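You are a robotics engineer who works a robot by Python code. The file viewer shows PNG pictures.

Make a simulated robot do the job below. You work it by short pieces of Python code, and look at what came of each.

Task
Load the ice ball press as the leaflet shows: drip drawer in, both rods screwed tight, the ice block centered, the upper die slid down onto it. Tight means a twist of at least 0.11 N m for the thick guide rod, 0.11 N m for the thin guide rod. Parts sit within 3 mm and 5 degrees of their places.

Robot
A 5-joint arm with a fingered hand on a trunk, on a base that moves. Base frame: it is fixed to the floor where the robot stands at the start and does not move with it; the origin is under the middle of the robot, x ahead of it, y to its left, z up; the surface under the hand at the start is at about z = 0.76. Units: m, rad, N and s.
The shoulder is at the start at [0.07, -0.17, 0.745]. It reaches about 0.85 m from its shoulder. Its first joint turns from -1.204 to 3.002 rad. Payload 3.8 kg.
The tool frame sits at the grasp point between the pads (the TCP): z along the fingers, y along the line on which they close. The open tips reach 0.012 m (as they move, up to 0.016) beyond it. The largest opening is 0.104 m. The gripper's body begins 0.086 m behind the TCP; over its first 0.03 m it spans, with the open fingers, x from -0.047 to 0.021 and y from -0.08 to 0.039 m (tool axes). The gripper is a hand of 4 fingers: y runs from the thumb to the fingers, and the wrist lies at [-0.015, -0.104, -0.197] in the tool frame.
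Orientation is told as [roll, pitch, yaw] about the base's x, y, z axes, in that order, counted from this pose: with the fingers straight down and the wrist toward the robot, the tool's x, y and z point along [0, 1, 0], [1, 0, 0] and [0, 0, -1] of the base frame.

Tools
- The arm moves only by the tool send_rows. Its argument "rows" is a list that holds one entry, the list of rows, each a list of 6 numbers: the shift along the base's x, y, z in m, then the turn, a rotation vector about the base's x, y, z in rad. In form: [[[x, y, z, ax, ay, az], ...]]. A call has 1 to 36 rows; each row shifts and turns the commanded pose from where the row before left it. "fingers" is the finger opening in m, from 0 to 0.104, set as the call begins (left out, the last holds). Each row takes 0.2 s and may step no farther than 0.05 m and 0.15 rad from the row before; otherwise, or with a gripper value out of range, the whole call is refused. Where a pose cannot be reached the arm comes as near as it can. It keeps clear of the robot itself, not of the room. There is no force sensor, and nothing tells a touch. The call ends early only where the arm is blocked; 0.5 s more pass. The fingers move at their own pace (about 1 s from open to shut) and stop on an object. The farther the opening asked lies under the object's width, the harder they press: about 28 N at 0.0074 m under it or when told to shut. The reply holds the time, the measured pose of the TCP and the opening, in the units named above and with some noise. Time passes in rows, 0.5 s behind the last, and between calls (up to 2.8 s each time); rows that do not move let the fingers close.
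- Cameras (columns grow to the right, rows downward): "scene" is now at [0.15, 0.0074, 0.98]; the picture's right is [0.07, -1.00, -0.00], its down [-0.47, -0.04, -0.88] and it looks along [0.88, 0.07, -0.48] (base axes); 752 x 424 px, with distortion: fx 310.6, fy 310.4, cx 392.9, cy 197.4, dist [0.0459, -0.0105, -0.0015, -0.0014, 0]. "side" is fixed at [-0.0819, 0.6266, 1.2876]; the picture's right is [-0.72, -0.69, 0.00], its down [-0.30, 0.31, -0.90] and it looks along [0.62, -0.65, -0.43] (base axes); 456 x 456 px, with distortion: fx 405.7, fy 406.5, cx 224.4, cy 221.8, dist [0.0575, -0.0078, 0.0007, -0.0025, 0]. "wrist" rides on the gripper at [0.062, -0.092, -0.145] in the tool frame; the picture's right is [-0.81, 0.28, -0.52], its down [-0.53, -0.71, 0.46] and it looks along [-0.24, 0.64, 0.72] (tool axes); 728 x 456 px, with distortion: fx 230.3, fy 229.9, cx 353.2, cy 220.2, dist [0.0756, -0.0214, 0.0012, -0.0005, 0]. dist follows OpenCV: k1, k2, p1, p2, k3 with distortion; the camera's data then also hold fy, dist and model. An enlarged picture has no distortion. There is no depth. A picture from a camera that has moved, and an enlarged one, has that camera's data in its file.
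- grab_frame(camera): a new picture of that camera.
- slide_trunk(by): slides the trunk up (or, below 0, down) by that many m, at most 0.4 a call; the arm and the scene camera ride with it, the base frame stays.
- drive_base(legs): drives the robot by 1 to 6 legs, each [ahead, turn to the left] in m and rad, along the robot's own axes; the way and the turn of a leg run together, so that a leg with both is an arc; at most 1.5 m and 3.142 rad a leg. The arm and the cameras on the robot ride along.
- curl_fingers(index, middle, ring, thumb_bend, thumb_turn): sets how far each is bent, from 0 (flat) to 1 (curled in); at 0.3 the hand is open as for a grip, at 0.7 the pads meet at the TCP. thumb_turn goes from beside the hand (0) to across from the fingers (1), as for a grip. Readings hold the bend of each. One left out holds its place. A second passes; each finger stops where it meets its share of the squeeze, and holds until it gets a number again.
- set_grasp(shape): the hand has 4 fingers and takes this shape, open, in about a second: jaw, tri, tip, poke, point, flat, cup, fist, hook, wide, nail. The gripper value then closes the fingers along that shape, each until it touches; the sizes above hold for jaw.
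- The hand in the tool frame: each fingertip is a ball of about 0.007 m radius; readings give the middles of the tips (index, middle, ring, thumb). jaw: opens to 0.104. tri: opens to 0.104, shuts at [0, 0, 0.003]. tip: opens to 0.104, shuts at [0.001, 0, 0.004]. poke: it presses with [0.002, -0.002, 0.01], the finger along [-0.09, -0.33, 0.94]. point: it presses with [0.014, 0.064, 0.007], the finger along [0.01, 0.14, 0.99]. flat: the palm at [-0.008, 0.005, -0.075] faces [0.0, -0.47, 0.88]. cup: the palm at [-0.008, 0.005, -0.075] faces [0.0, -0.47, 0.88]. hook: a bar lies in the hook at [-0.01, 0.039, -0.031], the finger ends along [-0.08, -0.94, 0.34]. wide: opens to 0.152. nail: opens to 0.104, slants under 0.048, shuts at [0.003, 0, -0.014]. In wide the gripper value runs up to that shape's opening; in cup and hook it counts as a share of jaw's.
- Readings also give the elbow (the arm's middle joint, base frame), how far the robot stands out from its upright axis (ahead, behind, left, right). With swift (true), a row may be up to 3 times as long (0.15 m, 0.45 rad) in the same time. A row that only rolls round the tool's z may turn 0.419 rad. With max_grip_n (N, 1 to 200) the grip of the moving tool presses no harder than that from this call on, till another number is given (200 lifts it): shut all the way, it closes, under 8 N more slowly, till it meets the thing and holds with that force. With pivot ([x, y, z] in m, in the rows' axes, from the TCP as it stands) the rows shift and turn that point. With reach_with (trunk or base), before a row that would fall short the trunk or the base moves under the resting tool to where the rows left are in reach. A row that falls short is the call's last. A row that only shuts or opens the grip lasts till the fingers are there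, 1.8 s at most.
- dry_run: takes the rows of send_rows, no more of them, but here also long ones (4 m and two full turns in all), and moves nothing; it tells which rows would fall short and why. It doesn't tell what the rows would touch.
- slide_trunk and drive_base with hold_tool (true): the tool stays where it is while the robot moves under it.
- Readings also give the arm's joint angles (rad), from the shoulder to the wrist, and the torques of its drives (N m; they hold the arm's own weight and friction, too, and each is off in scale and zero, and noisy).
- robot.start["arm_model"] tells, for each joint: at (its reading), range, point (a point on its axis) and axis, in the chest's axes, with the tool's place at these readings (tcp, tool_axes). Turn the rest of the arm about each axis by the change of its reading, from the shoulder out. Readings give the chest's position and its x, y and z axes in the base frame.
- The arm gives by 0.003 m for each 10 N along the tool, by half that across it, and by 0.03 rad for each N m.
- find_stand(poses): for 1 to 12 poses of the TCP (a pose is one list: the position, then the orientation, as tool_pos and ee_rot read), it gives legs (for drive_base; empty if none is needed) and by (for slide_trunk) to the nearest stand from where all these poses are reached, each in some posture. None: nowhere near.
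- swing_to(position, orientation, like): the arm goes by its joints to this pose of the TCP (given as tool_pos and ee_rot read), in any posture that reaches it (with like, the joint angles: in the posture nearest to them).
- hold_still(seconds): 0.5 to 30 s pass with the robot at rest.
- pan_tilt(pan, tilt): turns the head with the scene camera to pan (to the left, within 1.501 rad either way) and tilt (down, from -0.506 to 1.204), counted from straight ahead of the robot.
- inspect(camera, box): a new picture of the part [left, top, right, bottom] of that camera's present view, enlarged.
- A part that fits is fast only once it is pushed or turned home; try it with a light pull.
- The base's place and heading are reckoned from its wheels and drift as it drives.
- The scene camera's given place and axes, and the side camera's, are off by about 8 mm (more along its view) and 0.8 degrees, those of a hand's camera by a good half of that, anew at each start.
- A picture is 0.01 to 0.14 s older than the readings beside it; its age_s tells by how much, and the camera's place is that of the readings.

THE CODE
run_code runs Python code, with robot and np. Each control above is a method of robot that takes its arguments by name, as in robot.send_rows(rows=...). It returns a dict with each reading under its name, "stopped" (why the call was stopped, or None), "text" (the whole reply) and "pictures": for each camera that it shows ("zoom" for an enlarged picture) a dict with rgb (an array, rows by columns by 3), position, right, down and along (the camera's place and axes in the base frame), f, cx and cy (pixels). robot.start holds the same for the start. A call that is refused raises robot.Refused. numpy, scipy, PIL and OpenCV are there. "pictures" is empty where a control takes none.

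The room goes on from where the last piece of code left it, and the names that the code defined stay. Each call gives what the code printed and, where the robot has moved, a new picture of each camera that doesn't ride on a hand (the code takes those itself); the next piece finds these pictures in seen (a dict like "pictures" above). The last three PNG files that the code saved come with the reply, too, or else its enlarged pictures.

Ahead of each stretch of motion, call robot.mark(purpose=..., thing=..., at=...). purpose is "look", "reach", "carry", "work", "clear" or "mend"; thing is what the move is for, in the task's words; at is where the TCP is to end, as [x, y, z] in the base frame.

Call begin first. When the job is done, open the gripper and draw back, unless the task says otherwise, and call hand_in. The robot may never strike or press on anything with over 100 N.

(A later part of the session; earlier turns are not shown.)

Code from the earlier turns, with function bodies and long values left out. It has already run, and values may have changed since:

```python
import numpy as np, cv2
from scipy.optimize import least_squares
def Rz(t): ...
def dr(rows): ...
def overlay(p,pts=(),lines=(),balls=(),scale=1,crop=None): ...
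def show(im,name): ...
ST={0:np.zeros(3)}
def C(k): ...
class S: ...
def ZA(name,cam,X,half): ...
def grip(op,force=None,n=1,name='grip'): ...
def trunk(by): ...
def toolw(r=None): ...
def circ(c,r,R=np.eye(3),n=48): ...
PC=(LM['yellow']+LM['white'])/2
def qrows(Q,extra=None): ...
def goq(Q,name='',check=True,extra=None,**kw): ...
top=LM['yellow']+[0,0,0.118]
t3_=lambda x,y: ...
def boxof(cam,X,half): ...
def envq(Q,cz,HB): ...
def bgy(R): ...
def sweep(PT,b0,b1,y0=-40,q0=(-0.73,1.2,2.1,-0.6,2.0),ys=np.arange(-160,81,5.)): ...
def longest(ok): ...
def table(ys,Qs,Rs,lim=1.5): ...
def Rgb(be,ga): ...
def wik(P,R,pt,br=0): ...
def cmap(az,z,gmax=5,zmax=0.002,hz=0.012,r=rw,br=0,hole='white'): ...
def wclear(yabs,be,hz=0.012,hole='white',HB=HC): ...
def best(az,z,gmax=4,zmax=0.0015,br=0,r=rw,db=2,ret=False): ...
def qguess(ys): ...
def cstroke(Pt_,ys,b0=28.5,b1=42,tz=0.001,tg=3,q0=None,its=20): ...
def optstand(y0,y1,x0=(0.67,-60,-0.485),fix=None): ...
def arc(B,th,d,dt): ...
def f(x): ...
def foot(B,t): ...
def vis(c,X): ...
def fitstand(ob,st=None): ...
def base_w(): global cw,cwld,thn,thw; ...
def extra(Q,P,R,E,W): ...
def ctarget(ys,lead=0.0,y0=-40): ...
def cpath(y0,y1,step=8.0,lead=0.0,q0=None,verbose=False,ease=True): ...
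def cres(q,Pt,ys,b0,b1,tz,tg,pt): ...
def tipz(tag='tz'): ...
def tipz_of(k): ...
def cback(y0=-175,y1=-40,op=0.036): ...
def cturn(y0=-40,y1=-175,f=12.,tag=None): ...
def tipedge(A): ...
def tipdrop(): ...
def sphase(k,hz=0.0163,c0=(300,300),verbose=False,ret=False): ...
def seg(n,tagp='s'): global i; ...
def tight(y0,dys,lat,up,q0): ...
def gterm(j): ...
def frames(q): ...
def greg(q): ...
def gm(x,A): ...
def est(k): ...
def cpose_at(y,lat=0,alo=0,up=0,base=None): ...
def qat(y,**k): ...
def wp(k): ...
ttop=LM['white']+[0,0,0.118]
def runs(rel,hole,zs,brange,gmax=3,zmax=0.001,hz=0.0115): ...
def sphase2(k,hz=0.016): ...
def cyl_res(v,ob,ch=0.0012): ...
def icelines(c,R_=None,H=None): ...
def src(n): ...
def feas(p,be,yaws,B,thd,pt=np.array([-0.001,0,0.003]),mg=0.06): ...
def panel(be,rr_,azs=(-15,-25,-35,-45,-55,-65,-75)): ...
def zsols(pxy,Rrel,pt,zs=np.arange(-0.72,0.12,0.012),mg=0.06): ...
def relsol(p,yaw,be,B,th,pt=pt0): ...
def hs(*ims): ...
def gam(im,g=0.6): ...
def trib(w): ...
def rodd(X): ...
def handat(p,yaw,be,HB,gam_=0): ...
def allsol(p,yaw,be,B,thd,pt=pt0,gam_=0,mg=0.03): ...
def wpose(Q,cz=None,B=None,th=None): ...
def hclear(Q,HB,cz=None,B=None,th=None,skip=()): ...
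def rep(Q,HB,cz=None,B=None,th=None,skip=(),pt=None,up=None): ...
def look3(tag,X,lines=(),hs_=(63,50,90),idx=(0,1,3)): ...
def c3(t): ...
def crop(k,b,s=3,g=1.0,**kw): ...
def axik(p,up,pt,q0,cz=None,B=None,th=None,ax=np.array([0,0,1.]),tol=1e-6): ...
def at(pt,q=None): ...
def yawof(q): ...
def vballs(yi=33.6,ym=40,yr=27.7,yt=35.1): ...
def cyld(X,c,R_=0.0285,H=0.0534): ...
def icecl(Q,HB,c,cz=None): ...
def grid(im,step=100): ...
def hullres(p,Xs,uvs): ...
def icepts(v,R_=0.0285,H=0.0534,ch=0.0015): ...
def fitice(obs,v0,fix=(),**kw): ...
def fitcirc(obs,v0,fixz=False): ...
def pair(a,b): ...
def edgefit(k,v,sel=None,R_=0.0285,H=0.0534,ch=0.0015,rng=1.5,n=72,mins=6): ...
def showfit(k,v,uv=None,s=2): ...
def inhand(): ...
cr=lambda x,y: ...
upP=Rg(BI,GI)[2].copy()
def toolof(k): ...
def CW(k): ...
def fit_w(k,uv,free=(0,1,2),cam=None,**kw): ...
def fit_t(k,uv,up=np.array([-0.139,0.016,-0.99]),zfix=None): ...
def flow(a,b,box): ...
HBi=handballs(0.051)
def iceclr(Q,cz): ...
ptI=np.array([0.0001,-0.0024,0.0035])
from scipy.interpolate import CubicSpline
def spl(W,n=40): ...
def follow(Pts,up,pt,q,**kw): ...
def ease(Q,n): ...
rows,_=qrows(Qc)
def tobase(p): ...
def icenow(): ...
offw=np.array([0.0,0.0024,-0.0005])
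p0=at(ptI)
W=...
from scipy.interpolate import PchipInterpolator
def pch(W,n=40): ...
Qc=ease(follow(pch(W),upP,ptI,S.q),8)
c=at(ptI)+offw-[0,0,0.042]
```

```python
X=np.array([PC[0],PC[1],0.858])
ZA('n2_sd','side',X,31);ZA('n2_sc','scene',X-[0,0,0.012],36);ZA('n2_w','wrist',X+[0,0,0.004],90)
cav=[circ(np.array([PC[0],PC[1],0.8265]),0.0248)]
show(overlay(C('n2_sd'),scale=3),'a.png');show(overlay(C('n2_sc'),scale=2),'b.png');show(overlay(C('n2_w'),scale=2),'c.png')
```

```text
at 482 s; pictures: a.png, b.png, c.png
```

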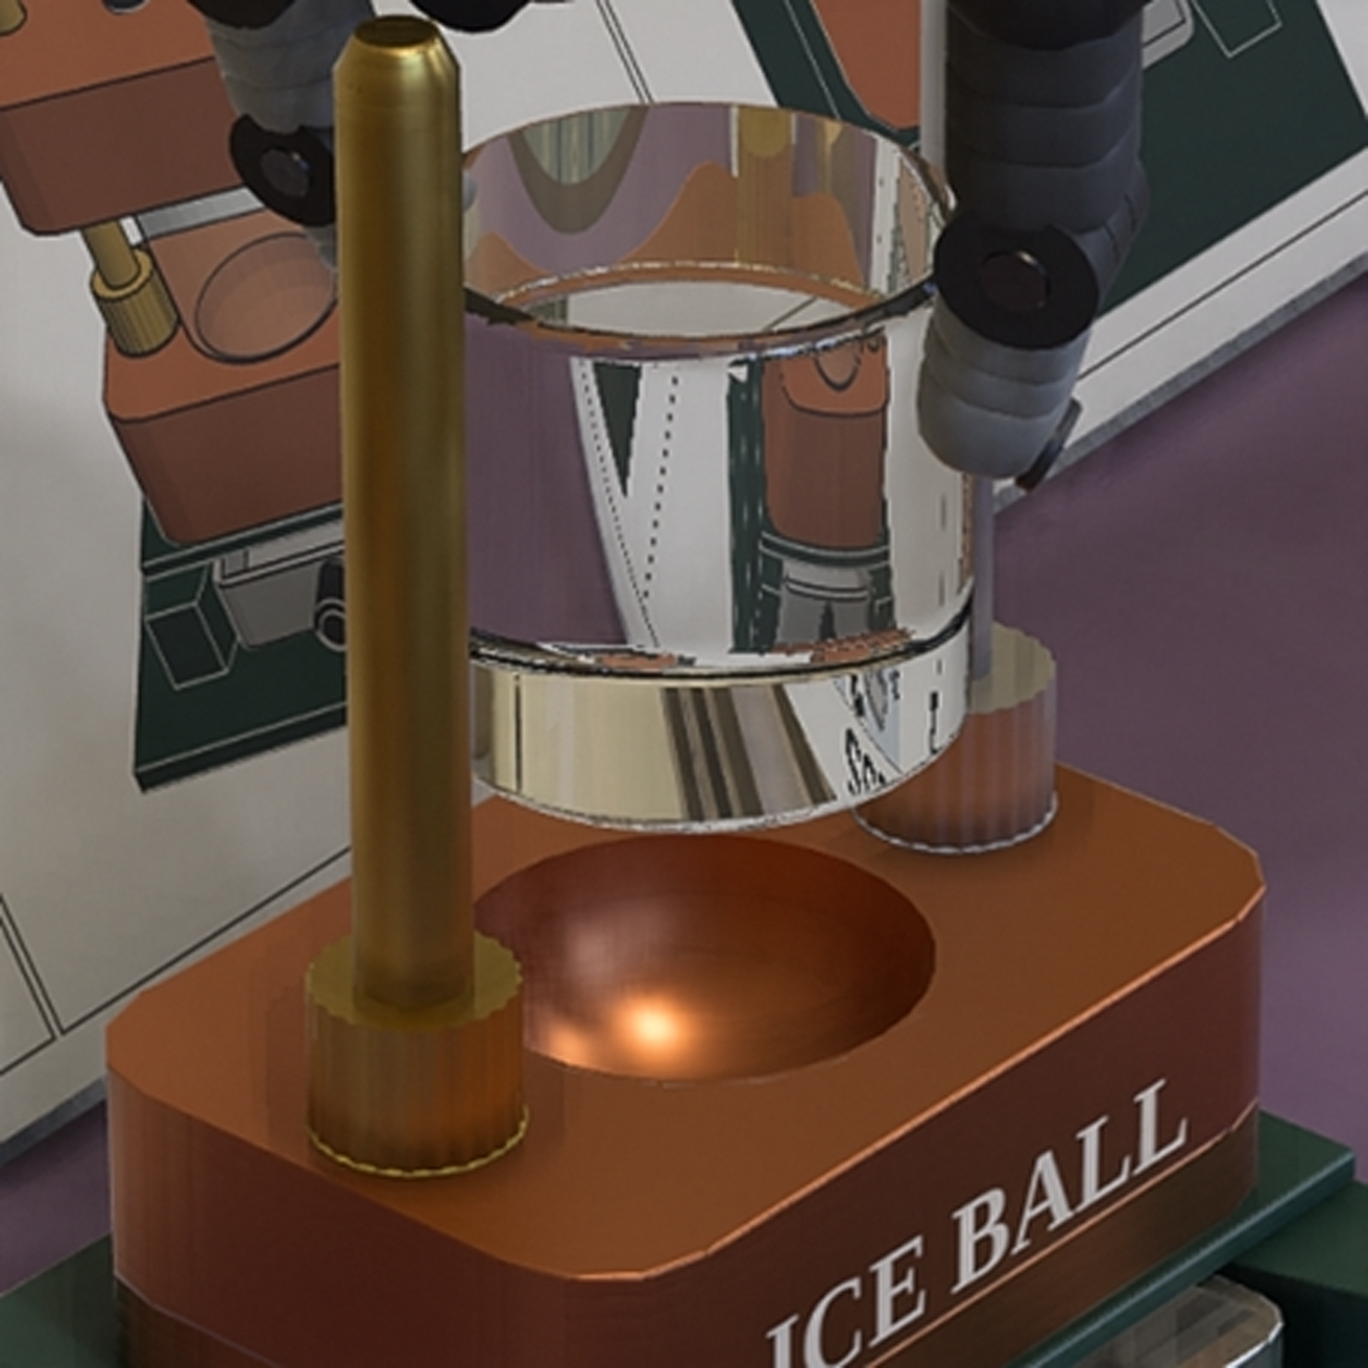

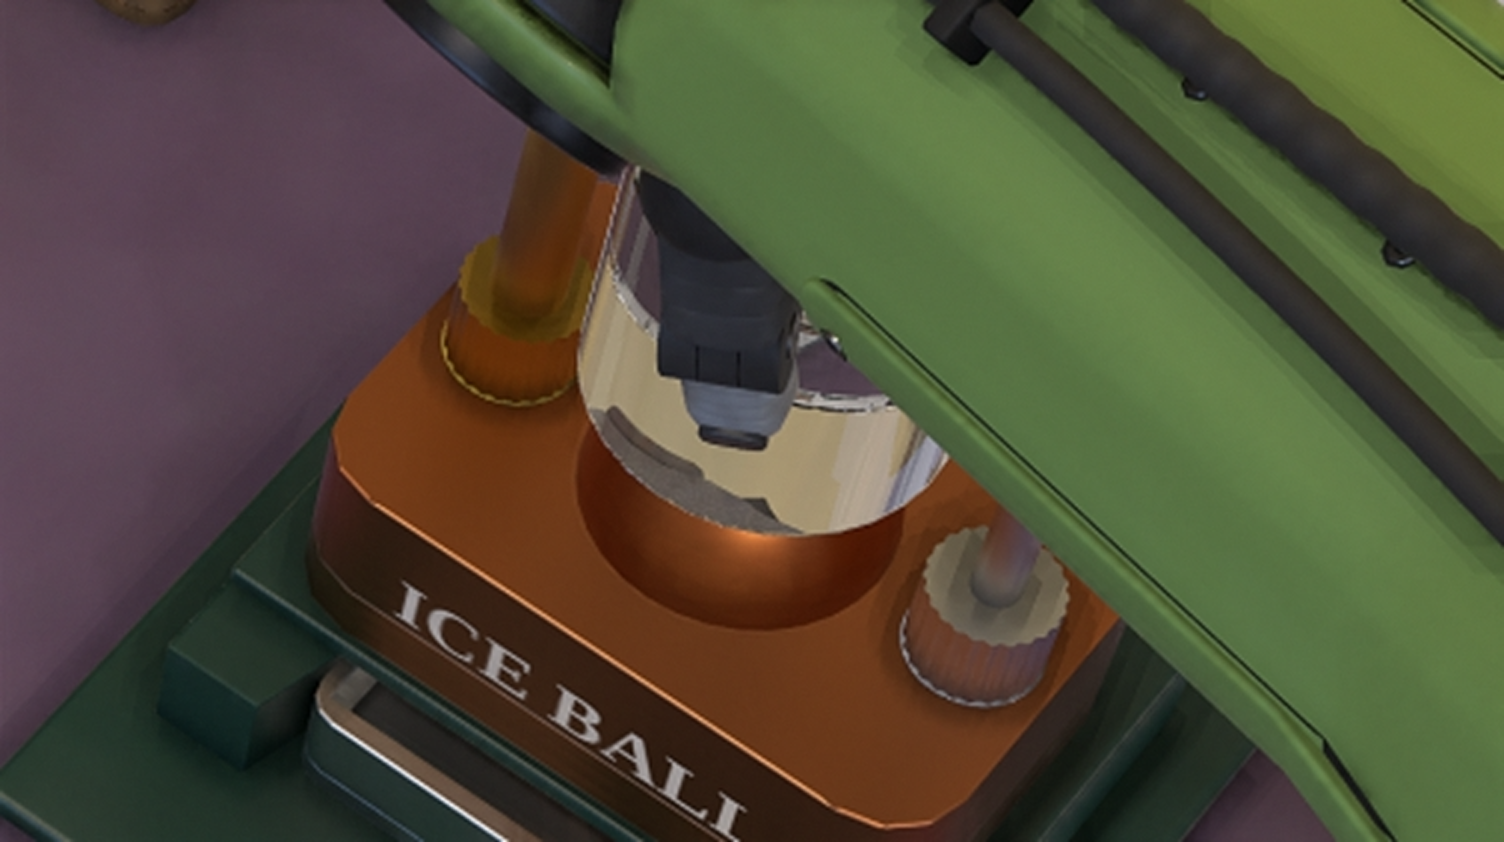

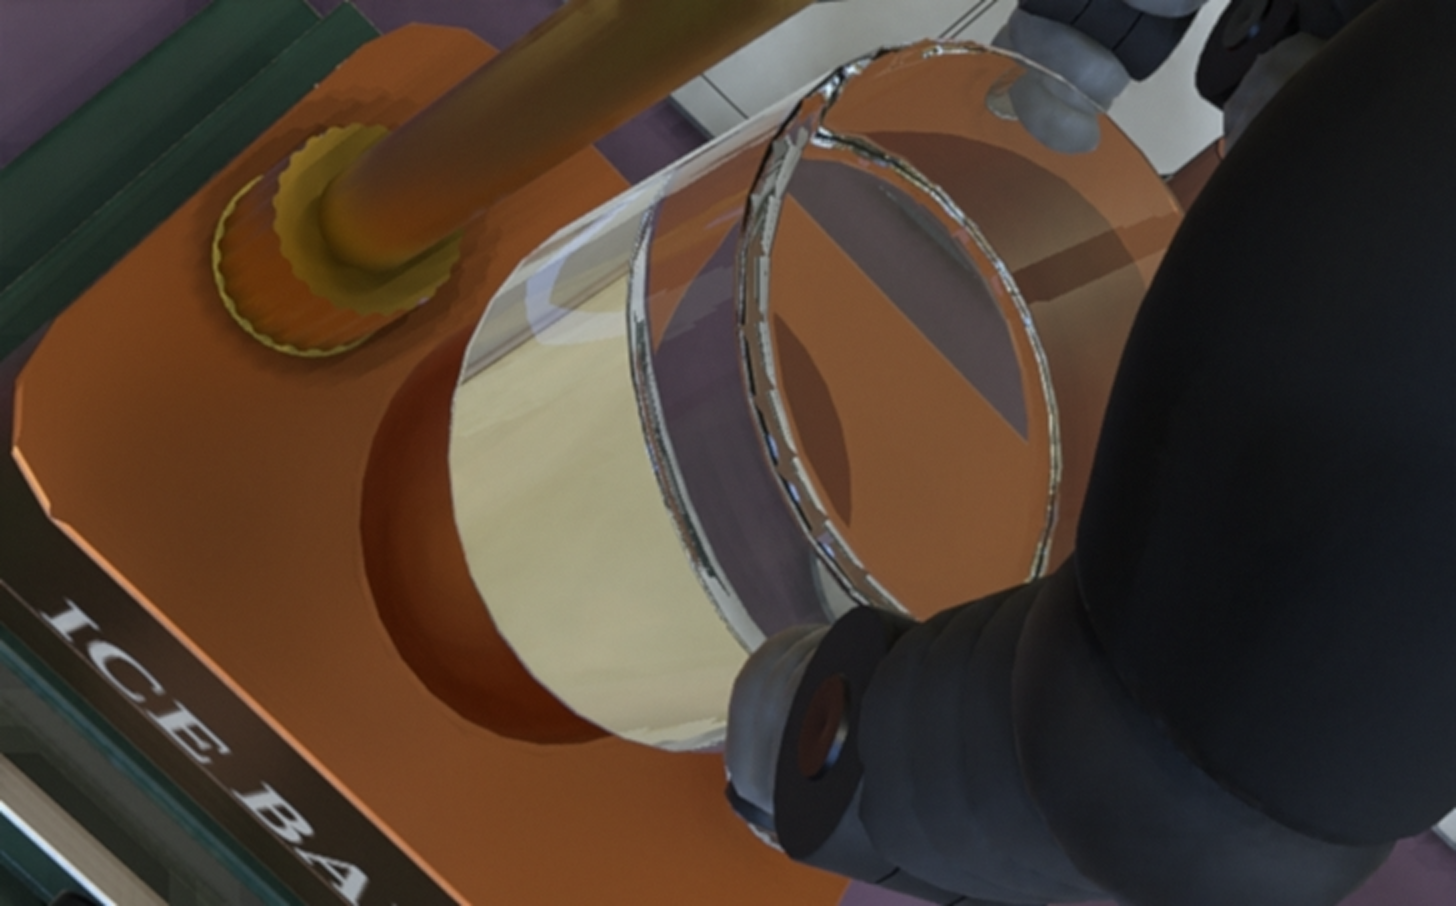

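```python
obsI={'n2_sd':np.array([(470,151),(540,120),(620,105),(700,101),(780,108),(860,130),(920,160),(974,500),(973,600),(969,700),(950,748),(900,787),(830,815),(760,829),(700,834),(620,830),(540,811),(480,781)])/3,
 'n2_sc':np.array([(622,175),(600,255),(582,330),(578,375),(592,425),(630,472),(690,512),(750,531),(815,535),(870,523),(915,497),(947,460)])/2,
 'n2_w':np.array([(800,92),(720,140),(640,184),(540,242),(495,295),(465,355),(450,430),(452,510),(470,580),(505,645),(560,702),(620,737),(690,752),(850,62),(900,44),(950,39),(1000,50),(1130,137),(1165,182)])/2}
obsC={'n2_sd':np.array([(490,893),(550,860),(620,840),(760,838),(850,864),(910,905),(936,958),(918,1008),(860,1050),(780,1076),(690,1084),(600,1076),(530,1053)])/3,
 'n2_sc':np.array([(590,432),(576,485),(588,540),(625,586),(690,620),(760,631),(825,618),(875,586),(900,540)])/2,
 'n2_w':np.array([(468,332),(420,366),(380,425),(361,500),(366,580),(395,655),(450,715),(520,741),(560,744),(605,737)])/2}
def relfit(obsI,obsC,v0,Rc=None,tilt=True):
    cams={}
    for k in obsI:
        p=dict(C(k));
        def f(x):
            return hullres(p,circ(np.array([PC[0]+x[0]*1e-3,PC[1]+x[1]*1e-3,0.8265]),(x[2] if Rc is None else Rc)*1e-3,n=120),obsC[k])
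        x0=np.array([0,0,24.8]);s=least_squares(f,x0,jac=lambda x:np.stack([(f(x+d)-f(x-d))/0.2 for d in np.eye(3)*0.1],1))
        print(k,'cavity',s.x.round(2),'rms %.2f'%s.fun.std())
        p['position']=p['position']-np.array([s.x[0],s.x[1],0])*1e-3;cams[k]=p
    def g(x,ks):
        v=np.r_[PC[0]+x[0]*1e-3,PC[1]+x[1]*1e-3,v0+x[2]*1e-3,np.radians(x[3:5]) if len(x)>3 else [0,0]];X=icepts(v)
        return np.concatenate([hullres(cams[k],X,obsI[k]) for k in ks])
    for ks in [list(obsI)]+[[a for a in obsI if a!=k] for k in obsI]:
        for n in(3,5):
            s=least_squares(lambda x:g(x,ks),np.zeros(n),jac=lambda x:np.stack([(g(x+d,ks)-g(x-d,ks))/0.2 for d in np.eye(n)*0.1],1))
            print(ks,s.x.round(2),'rms %.2f'%s.fun.std())
relfit(obsI,obsC,0.855,Rc=24.8)
relfit(obsI,obsC,0.855)
```

```text
n2_sd cavity [-1.05  1.   24.8 ] rms 0.11
n2_sc cavity [-0.82 -0.43 24.8 ] rms 0.26
n2_w cavity [ 1.35 -0.31 24.8 ] rms 0.28
['n2_sd', 'n2_sc', 'n2_w'] [-0.65  0.89  1.93] rms 0.26
['n2_sd', 'n2_sc', 'n2_w'] [-0.34  0.97  2.02  0.07 -1.16] rms 0.23
['n2_sc', 'n2_w'] [-0.43  0.88  1.25] rms 0.16
['n2_sc', 'n2_w'] [-0.28  0.95  1.33  0.1  -0.59] rms 0.16
['n2_sd', 'n2_w'] [-0.8   1.03  2.06] rms 0.28
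['n2_sd', 'n2_w'] [-0.46  1.29  2.3   0.21 -1.62] rms 0.21
['n2_sd', 'n2_sc'] [-0.39  0.86  1.93] rms 0.20
['n2_sd', 'n2_sc'] [-0.02  0.86  1.99  0.   -1.26] rms 0.17
n2_sd cavity [-0.99  1.05 24.95] rms 0.12
n2_sc cavity [-0.99 -0.49 24.65] rms 0.25
n2_w cavity [ 0.61 -0.03 24.2 ] rms 0.13
['n2_sd', 'n2_sc', 'n2_w'] [-0.24  0.77  1.86] rms 0.21
['n2_sd', 'n2_sc', 'n2_w'] [ 0.14  0.84  1.99  0.   -1.47] rms 0.14
['n2_sc', 'n2_w'] [-0.14  0.77  1.66] rms 0.17
['n2_sc', 'n2_w'] [ 0.14  0.87  1.84  0.09 -1.21] rms 0.13
['n2_sd', 'n2_w'] [-0.1   0.66  1.75] rms 0.21
['n2_sd', 'n2_w'] [ 0.26  0.76  1.99 -0.15 -1.68] rms 0.13
['n2_sd', 'n2_sc'] [-0.37  0.86  1.95] rms 0.19
['n2_sd', 'n2_sc'] [ 0.02  0.87  2.02  0.02 -1.33] rms 0.14
at 482 s; pictures: none, as the robot has not moved
```

```python
p0=at(ptI)
Pts=p0+np.outer(np.linspace(0,1,9),[0.0,-0.0011,-0.011])
Qc=ease(follow(Pts,upP,ptI,S.q),3)
goq(Qc,'ice down 1')
X=np.array([PC[0],PC[1],0.852])
ZA('n3_sd','side',X+[0,0,0.03],42);ZA('n3_sc','scene',X-[0,0,0.012],36);ZA('n3_w','wrist',X+[0,0,0.004],95)
show(overlay(C('n3_sd'),scale=3),'a.png');show(overlay(C('n3_sc'),scale=2),'b.png');show(overlay(C('n3_w'),scale=2),'c.png')
```

```text
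t 483.4 tcp [0.456 0.051 0.89 ] rpy [-8.1 -1.1 20.8] open 0.0455 | cz 1.4700 (1.4674) th 85.97 | meas-cmd [ 0.5  1.3 -1.2] [-0.13 -0.04 -0.24] dq [ 0.009  0.001  0.    -0.011 -0.003] tau [ 5.36 11.36  2.79  0.31  0.14]
at 483 s; pictures: scene, side, a.png, b.png, c.png
```

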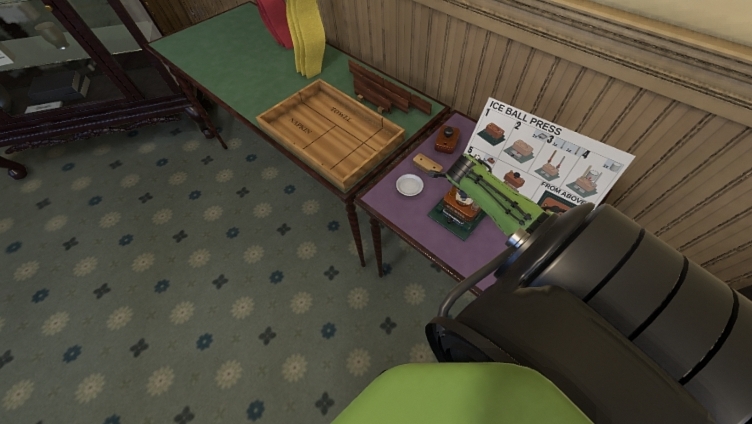

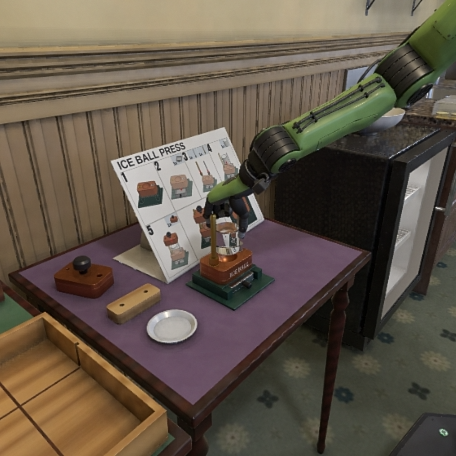

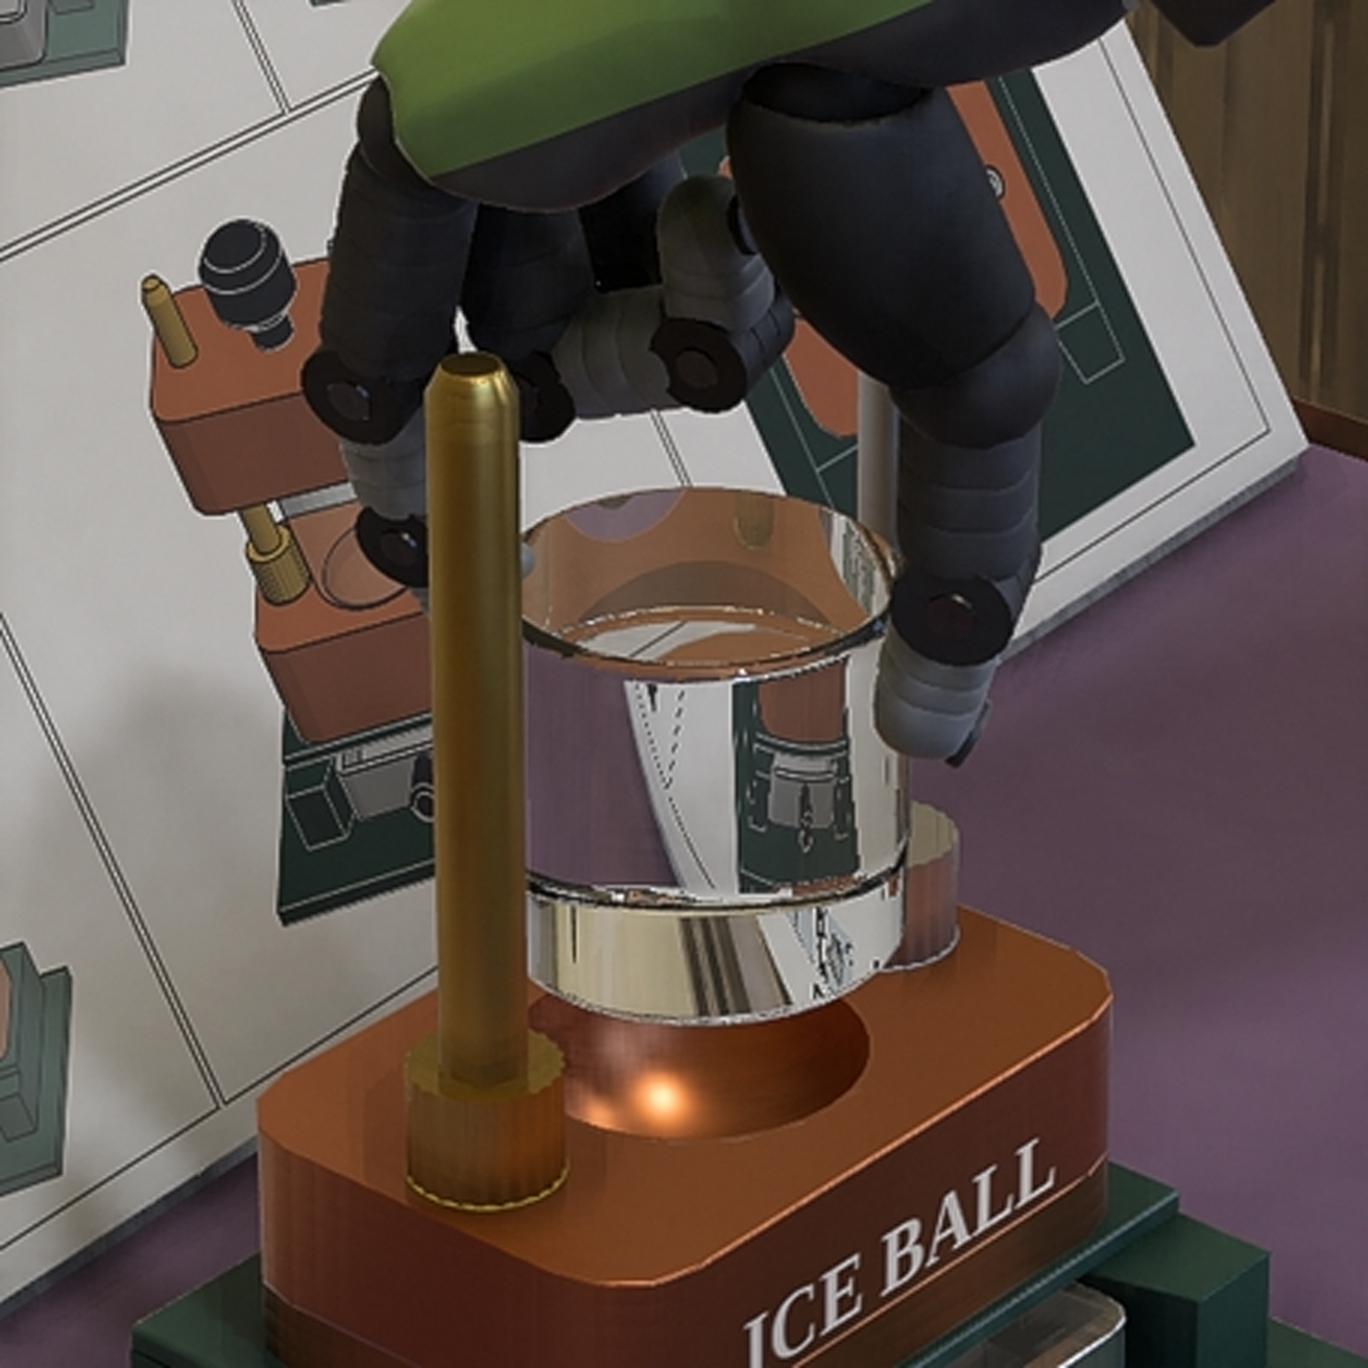

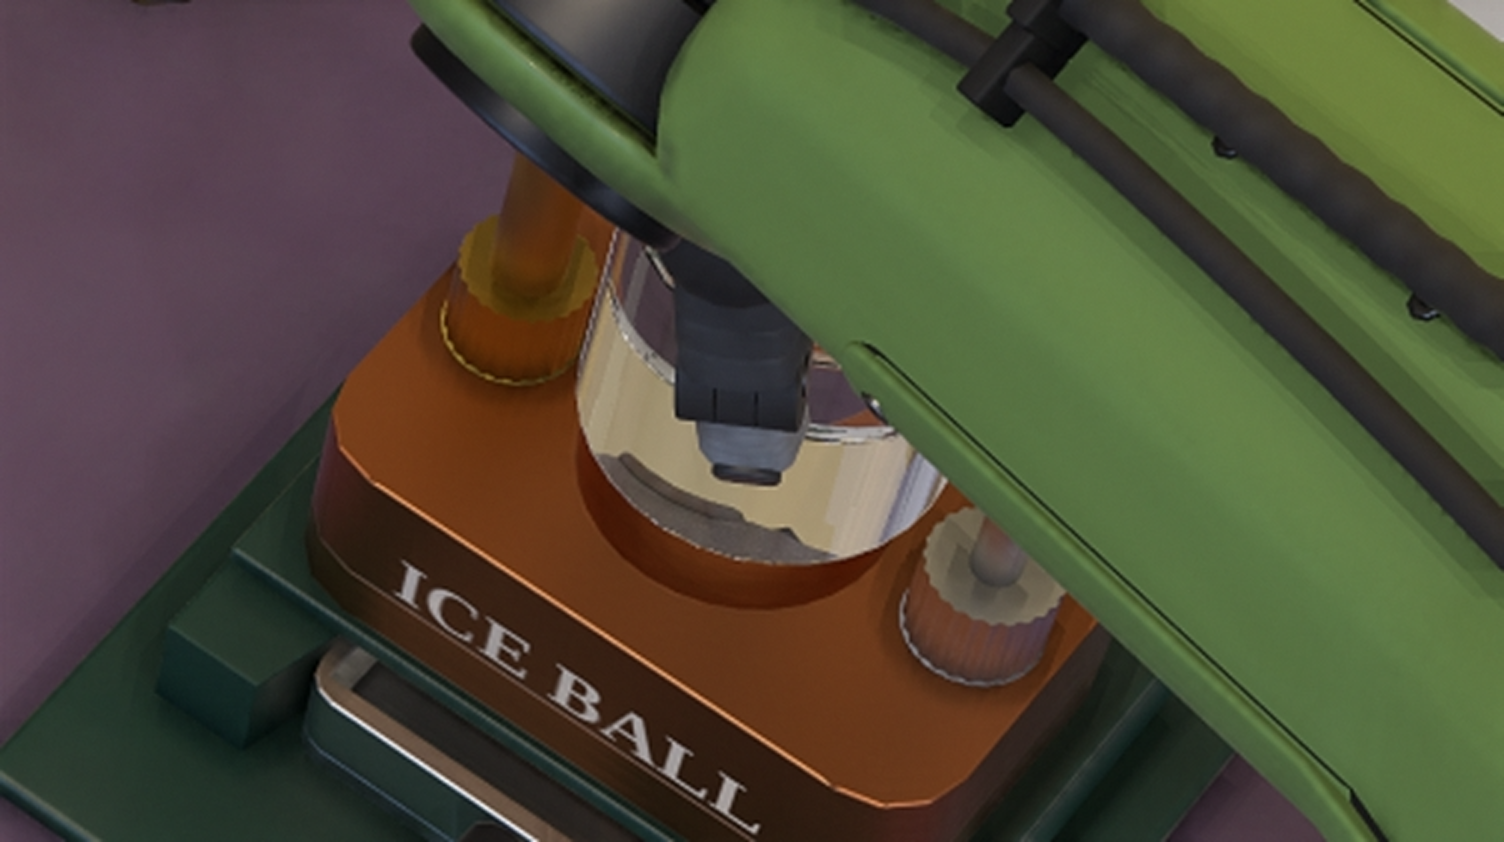

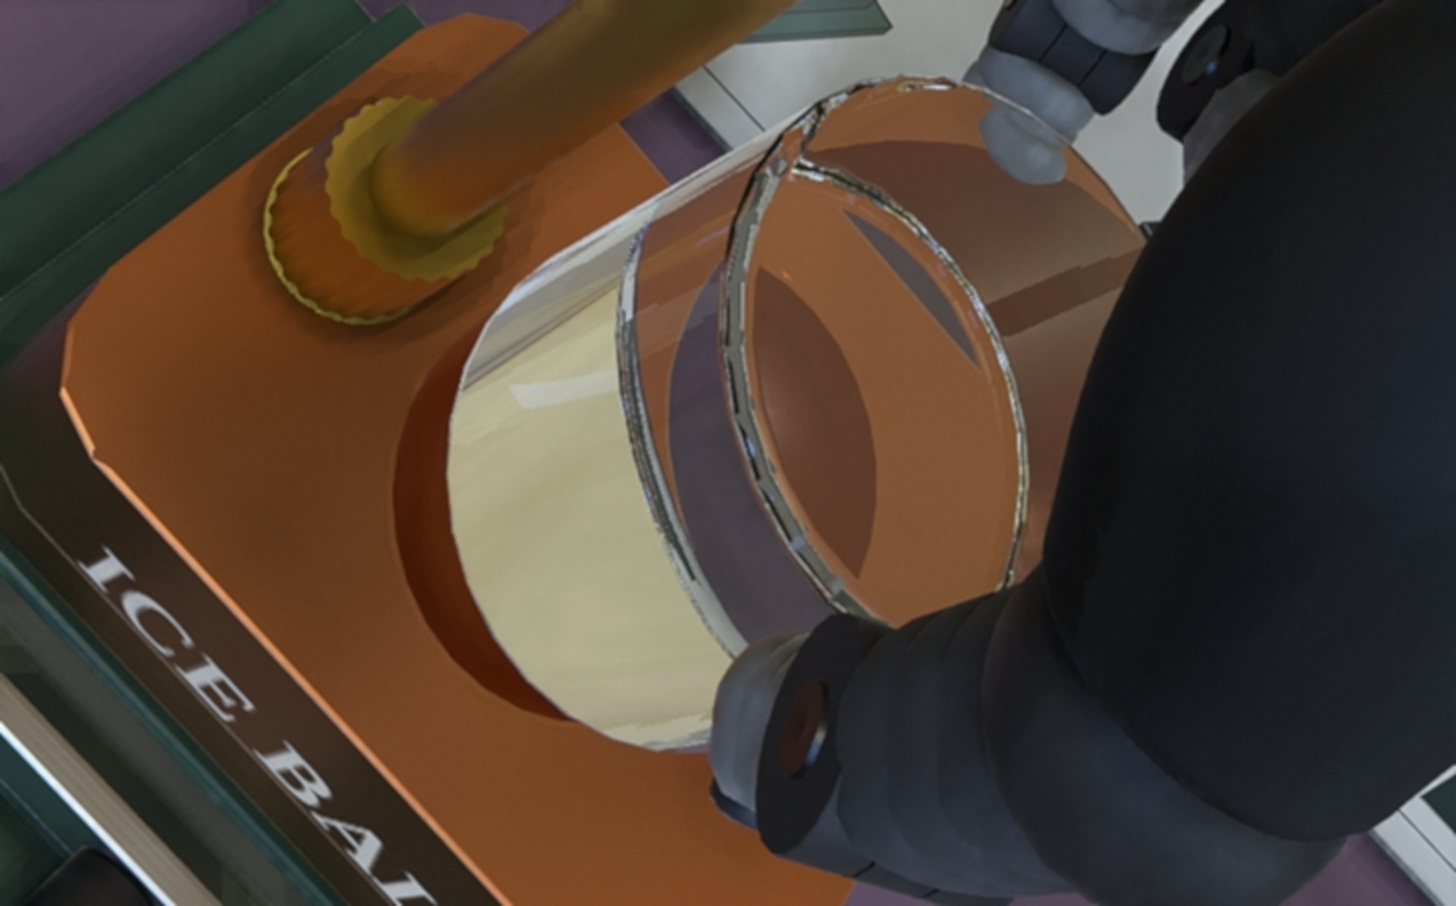

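```python
obsI={'n3_sd':np.array([(525,531),(580,502),(640,490),(710,486),(780,494),(840,511),(885,540),(911,780),(909,850),(905,920),(890,958),(850,989),(790,1014),(710,1026),(640,1022),(580,1007),(535,982)])/3,
 'n3_sc':np.array([(613,235),(595,300),(580,360),(576,405),(592,455),(630,502),(690,542),(750,561),(810,565),(870,552),(915,524),(946,485)])/2,
 'n3_w':np.array([(780,121),(710,163),(630,208),(535,268),(490,318),(462,375),(447,450),(450,525),(468,590),(500,652),(550,704),(605,736),(660,751),(830,98),(870,81),(915,74),(960,81),(1095,170),(1135,222)])/2}
obsC={'n3_sd':np.array([(850,1005),(866,1028),(871,1052),(858,1083),(820,1111),(760,1132),(690,1138),(620,1132),(575,1120),(540,1000)])/3,
 'n3_sc':np.array([(579,435),(575,465),(587,519),(624,565),(689,599),(759,610),(824,597),(874,565)])/2,
 'n3_w':np.array([(478,326),(440,358),(408,412),(393,490),(400,565),(430,640),(480,692),(540,717),(570,720)])/2}
relfit(obsI,obsC,0.846,Rc=24.6)
```

```text
n3_sd cavity [-0.87  0.54 24.8 ] rms 0.16
n3_sc cavity [-1.06 -0.35 24.8 ] rms 0.23
n3_w cavity [ 1.36  0.45 24.8 ] rms 0.23
['n3_sd', 'n3_sc', 'n3_w'] [-0.2  -1.3  -0.63] rms 0.20
['n3_sd', 'n3_sc', 'n3_w'] [ 0.06 -1.3  -0.54 -0.15 -1.08] rms 0.18
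['n3_sc', 'n3_w'] [-0.16 -1.31 -0.82] rms 0.15
['n3_sc', 'n3_w'] [-0.08 -1.26 -0.78  0.11 -0.3 ] rms 0.15
['n3_sd', 'n3_w'] [-0.29 -1.23 -0.56] rms 0.22
['n3_sd', 'n3_w'] [ 0.02 -1.13 -0.38 -0.08 -1.46] rms 0.17
['n3_sd', 'n3_sc'] [-0.07 -1.3  -0.64] rms 0.17
['n3_sd', 'n3_sc'] [ 0.16 -1.47 -0.54 -0.68 -0.92] rms 0.15
at 483 s; pictures: none, as the robot has not moved
```

```python
trunk(-0.0193)
X=np.array([PC[0],PC[1],0.845])
def shots(tag,X=X):
    ZA(tag+'_sd','side',X+[0,0,0.03],42);ZA(tag+'_sc','scene',X-[0,0,0.012],36);ZA(tag+'_w','wrist',X+[0,0,0.004],105)
    show(overlay(C(tag+'_sd'),scale=3),'a.png');show(overlay(C(tag+'_sc'),scale=2),'b.png');show(overlay(C(tag+'_w'),scale=2),'c.png')
shots('n4');print(S.r['fingertips'])
```

```text
t 484.4 tcp [0.456 0.051 0.871] rpy [-8.3 -1.  21.3] open 0.0456 | cz 1.4507 (1.4510) th 85.97 | meas-cmd [ 0.2  1.9 -0.7] [-0.28  0.03  0.27] dq [ 0.012 -0.003 -0.014  0.003 -0.013] tau [ 6.33 10.74  2.3   0.33  0.1 ]
[[0.0, 0.0298, 0.0038], [-0.0086, -0.0022, -0.0588], [-0.0243, -0.0042, -0.0651], [-0.0004, -0.0348, 0.0032]]
at 484 s; pictures: scene, side, a.png, b.png, c.png
```

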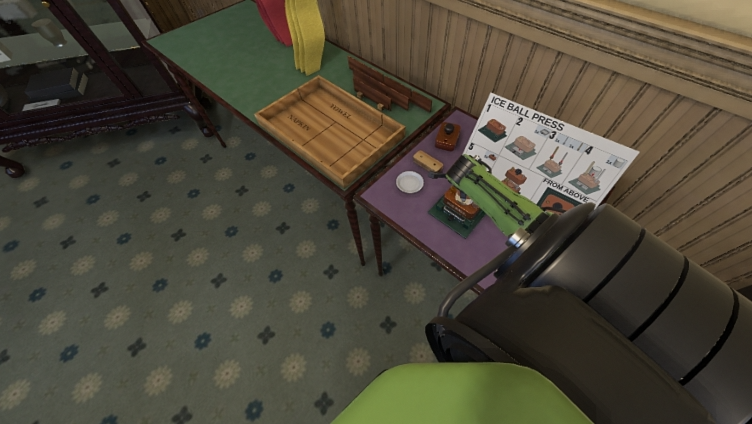

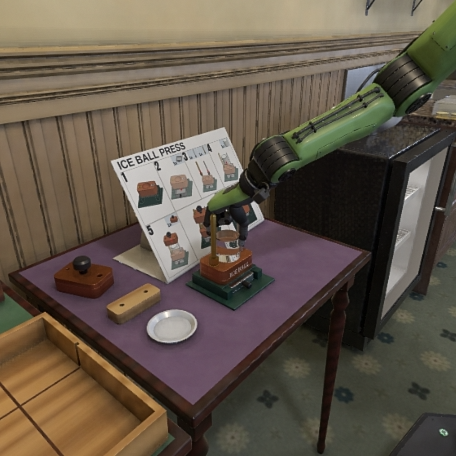

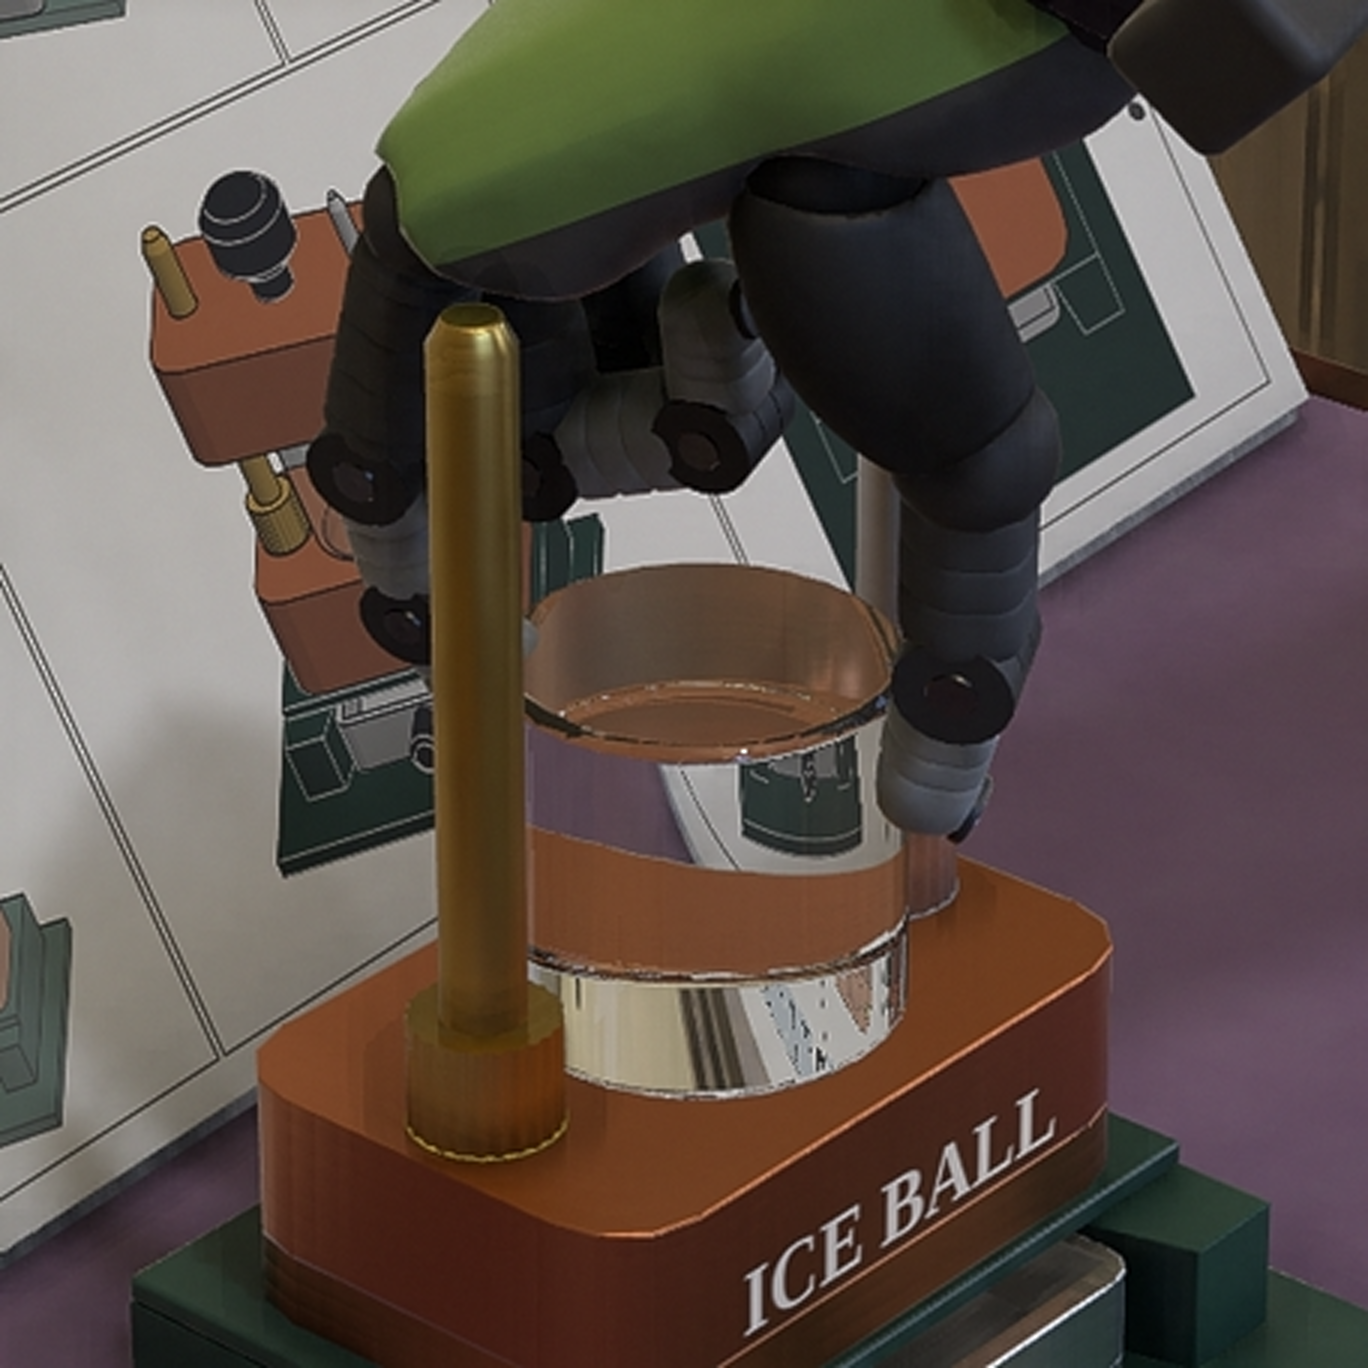

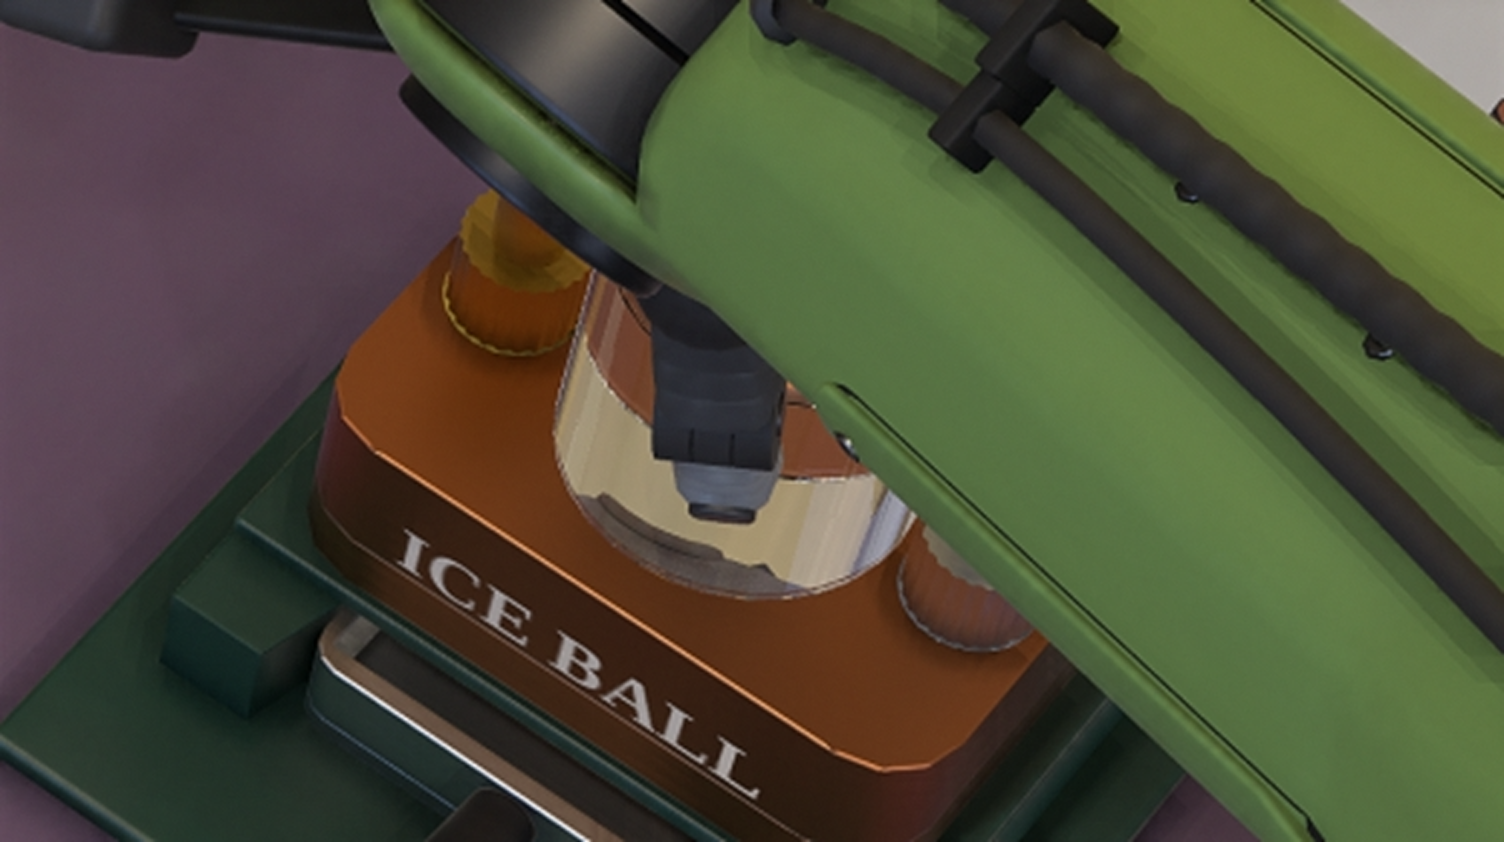

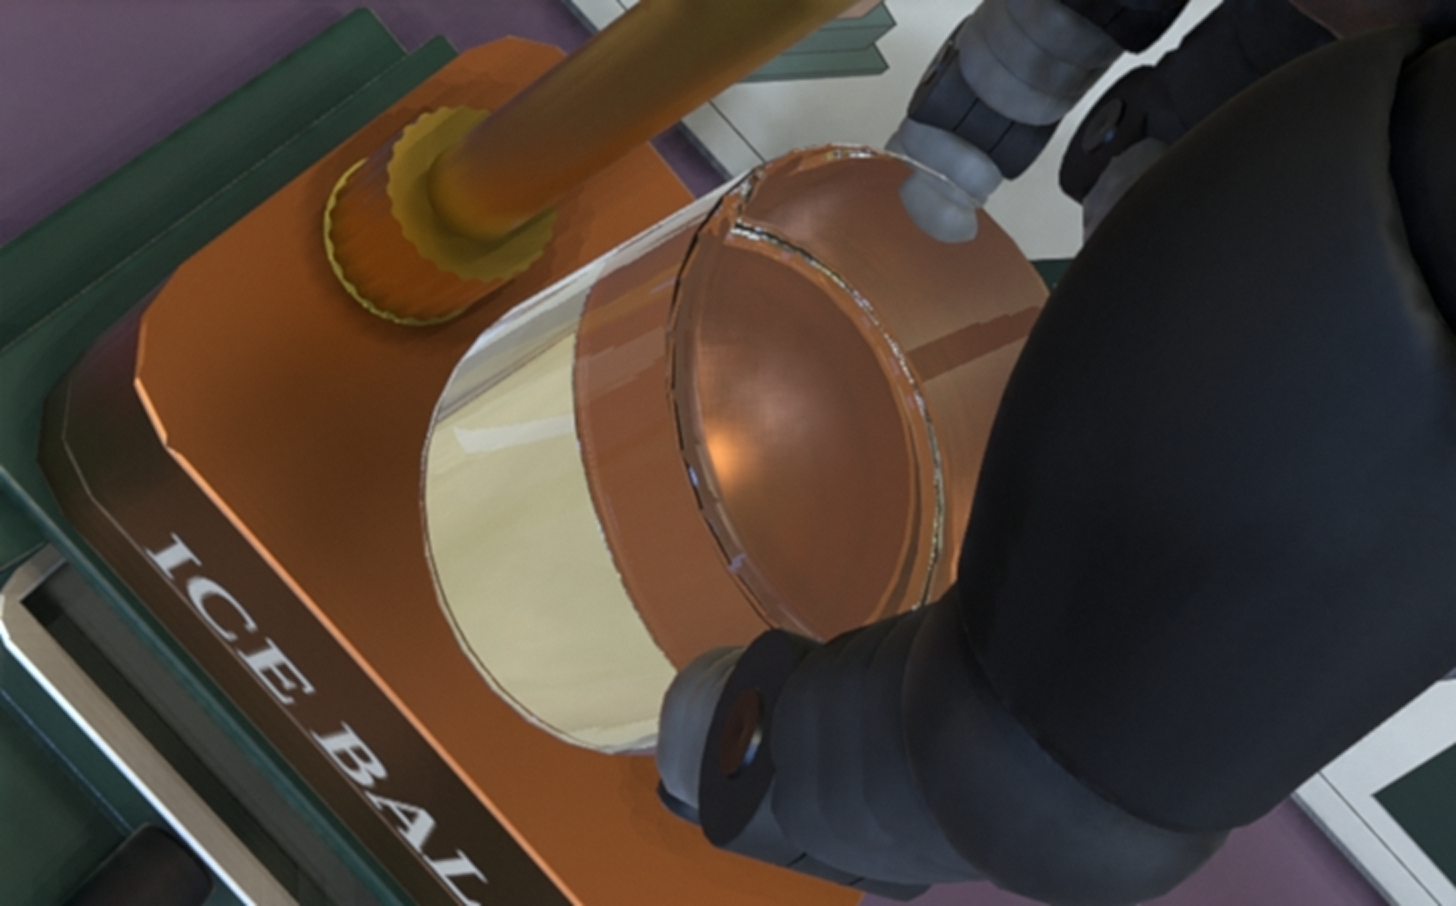

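```python
def regcam(k,rings,Rr):
    p=dict(C(k))
    def f(x):
        return np.concatenate([hullres(p,circ(np.r_[CR[n][:2]+x[:2]*1e-3,0.8268],Rr[n],n=120),uv) for n,uv in rings.items()])
    s=least_squares(f,np.zeros(2),jac=lambda x:np.stack([(f(x+d)-f(x-d))/0.2 for d in np.eye(2)*0.1],1));return s.x,s.fun.std()
CR={'y':top.copy(),'w':ttop.copy()};Rr={'y':0.0105,'w':0.0105}
R3={'n3_sc':{'y':np.array([(441,318),(450,348),(480,375),(520,385),(570,365)])/2,'w':np.array([(901,612),(911,645),(943,676),(982,686),(1025,672)])/2},
 'n3_w':{'y':np.array([(308,150),(278,180),(264,225),(275,270),(305,305),(355,324),(410,310)])/2},
 'n4_sc':{'y':np.array([(443,290),(452,320),(480,346),(520,356),(555,345)])/2,'w':np.array([(898,580),(908,612),(940,641),(980,651),(1020,640)])/2},
 'n4_w':{'y':np.array([(360,160),(333,192),(324,235),(335,275),(365,308),(410,324),(450,318)])/2}}
for k,r_ in R3.items(): print(k,regcam(k,r_,Rr))
def icefit(obsI,offs,z0=0.8265,n=2):
    cams={}
    for k in obsI:
        p=dict(C(k));p['position']=p['position']-np.r_[offs[k],0]*1e-3;cams[k]=p
    def g(x,ks):
        x=np.r_[x,np.zeros(5-len(x))];v=np.r_[PC[0]+x[0]*1e-3,PC[1]+x[1]*1e-3,z0+x[2]*1e-3,np.radians(x[3:5])];X=icepts(v)
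        return np.concatenate([hullres(cams[k],X,obsI[k]) for k in ks])
    for ks in [list(obsI)]+[[a] for a in obsI]:
        for n in((2,3,5) if len(ks)>1 else (2,)):
            s=least_squares(lambda x:g(x,ks),np.zeros(n),jac=lambda x:np.stack([(g(x+d,ks)-g(x-d,ks))/0.2 for d in np.eye(n)*0.1],1))
            print(ks,s.x.round(2),'rms %.2f'%s.fun.std())
obsI={'n4_sd':np.array([(530,606),(585,578),(645,567),(715,563),(785,571),(845,589),(888,617),(910,870),(909,940),(907,1000),(892,1034),(852,1065),(790,1091),(715,1102),(645,1098),(585,1084)])/3,
 'n4_sc':np.array([(590,275),(572,335),(557,395),(553,440),(568,490),(605,538),(660,577),(720,597),(780,600),(840,586),(885,557),(914,520)])/2,
 'n4_w':np.array([(740,175),(680,210),(600,257),(505,316),(462,362),(435,412),(420,485),(424,550),(440,610),(472,668),(520,715),(570,744),(620,755),(785,159),(820,146),(855,143),(890,151),(1005,232),(1040,277)])/2}
o3={'sc':np.array([-1.06,-0.35]),'w':np.array([0.9,0.45])}
offs={'n4_sd':np.array([-0.93,0.75])}
for c_ in('sc','w'): offs['n4_'+c_]=o3[c_]+regcam('n4_'+c_,R3['n4_'+c_],Rr)[0]-regcam('n3_'+c_,R3['n3_'+c_],Rr)[0]
print(offs);icefit(obsI,offs)
```

```text
n3_sc (array([-0.985, -0.609]), np.float64(0.17743039961890122))
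n3_w (array([1.257, 0.306]), np.float64(0.20461057913171032))
n4_sc (array([-0.97, -0.52]), np.float64(0.13167946745156542))
n4_w (array([ 0.895, -0.633]), np.float64(0.21198753956409241))
{'n4_sd': array([-0.93,  0.75]), 'n4_sc': array([-1.044, -0.26 ]), 'n4_w': array([ 0.538, -0.489])}
['n4_sd', 'n4_sc', 'n4_w'] [-0.53 -1.08] rms 0.29
['n4_sd', 'n4_sc', 'n4_w'] [-0.57 -1.07  0.07] rms 0.29
['n4_sd', 'n4_sc', 'n4_w'] [-0.21 -1.13  0.24 -0.37 -1.59] rms 0.26
['n4_sd'] [-0.87 -1.15] rms 0.19
['n4_sc'] [-0.65 -0.92] rms 0.10
['n4_w'] [-0.22 -1.19] rms 0.19
at 484 s; pictures: none, as the robot has not moved
```

```python
tp=S.r['tool_pos']
robot.mark(purpose='clear',thing='ice block',at=[float(tp[0]),float(tp[1]),float(tp[2]+0.09)])
bsI=boxof('side',X+[0,0,0.01],38) if False else None
grip(0,5,name='ease')
shots('n5')
```

```text
t 485.0 tcp [0.456 0.052 0.871] rpy [-8.3 -1.  21.3] open 0.0487 | cz 1.4507 (1.4509) th 85.97 | meas-cmd [ 0.3  2.2 -0.7] [-0.28  0.03  0.27] dq [ 0.012 -0.003 -0.012  0.003 -0.013] tau [ 5.17 10.58  2.15  0.23  0.14]
   tips [[0.0, 0.0298, 0.0038], [-0.0086, -0.0022, -0.0588], [-0.0243, -0.0042, -0.0651], [-0.0001, -0.0358, 0.0031]] [0.52, 1.0, 1.0, 0.51, 1.0]
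at 485 s; pictures: scene, side, a.png, b.png, c.png
```

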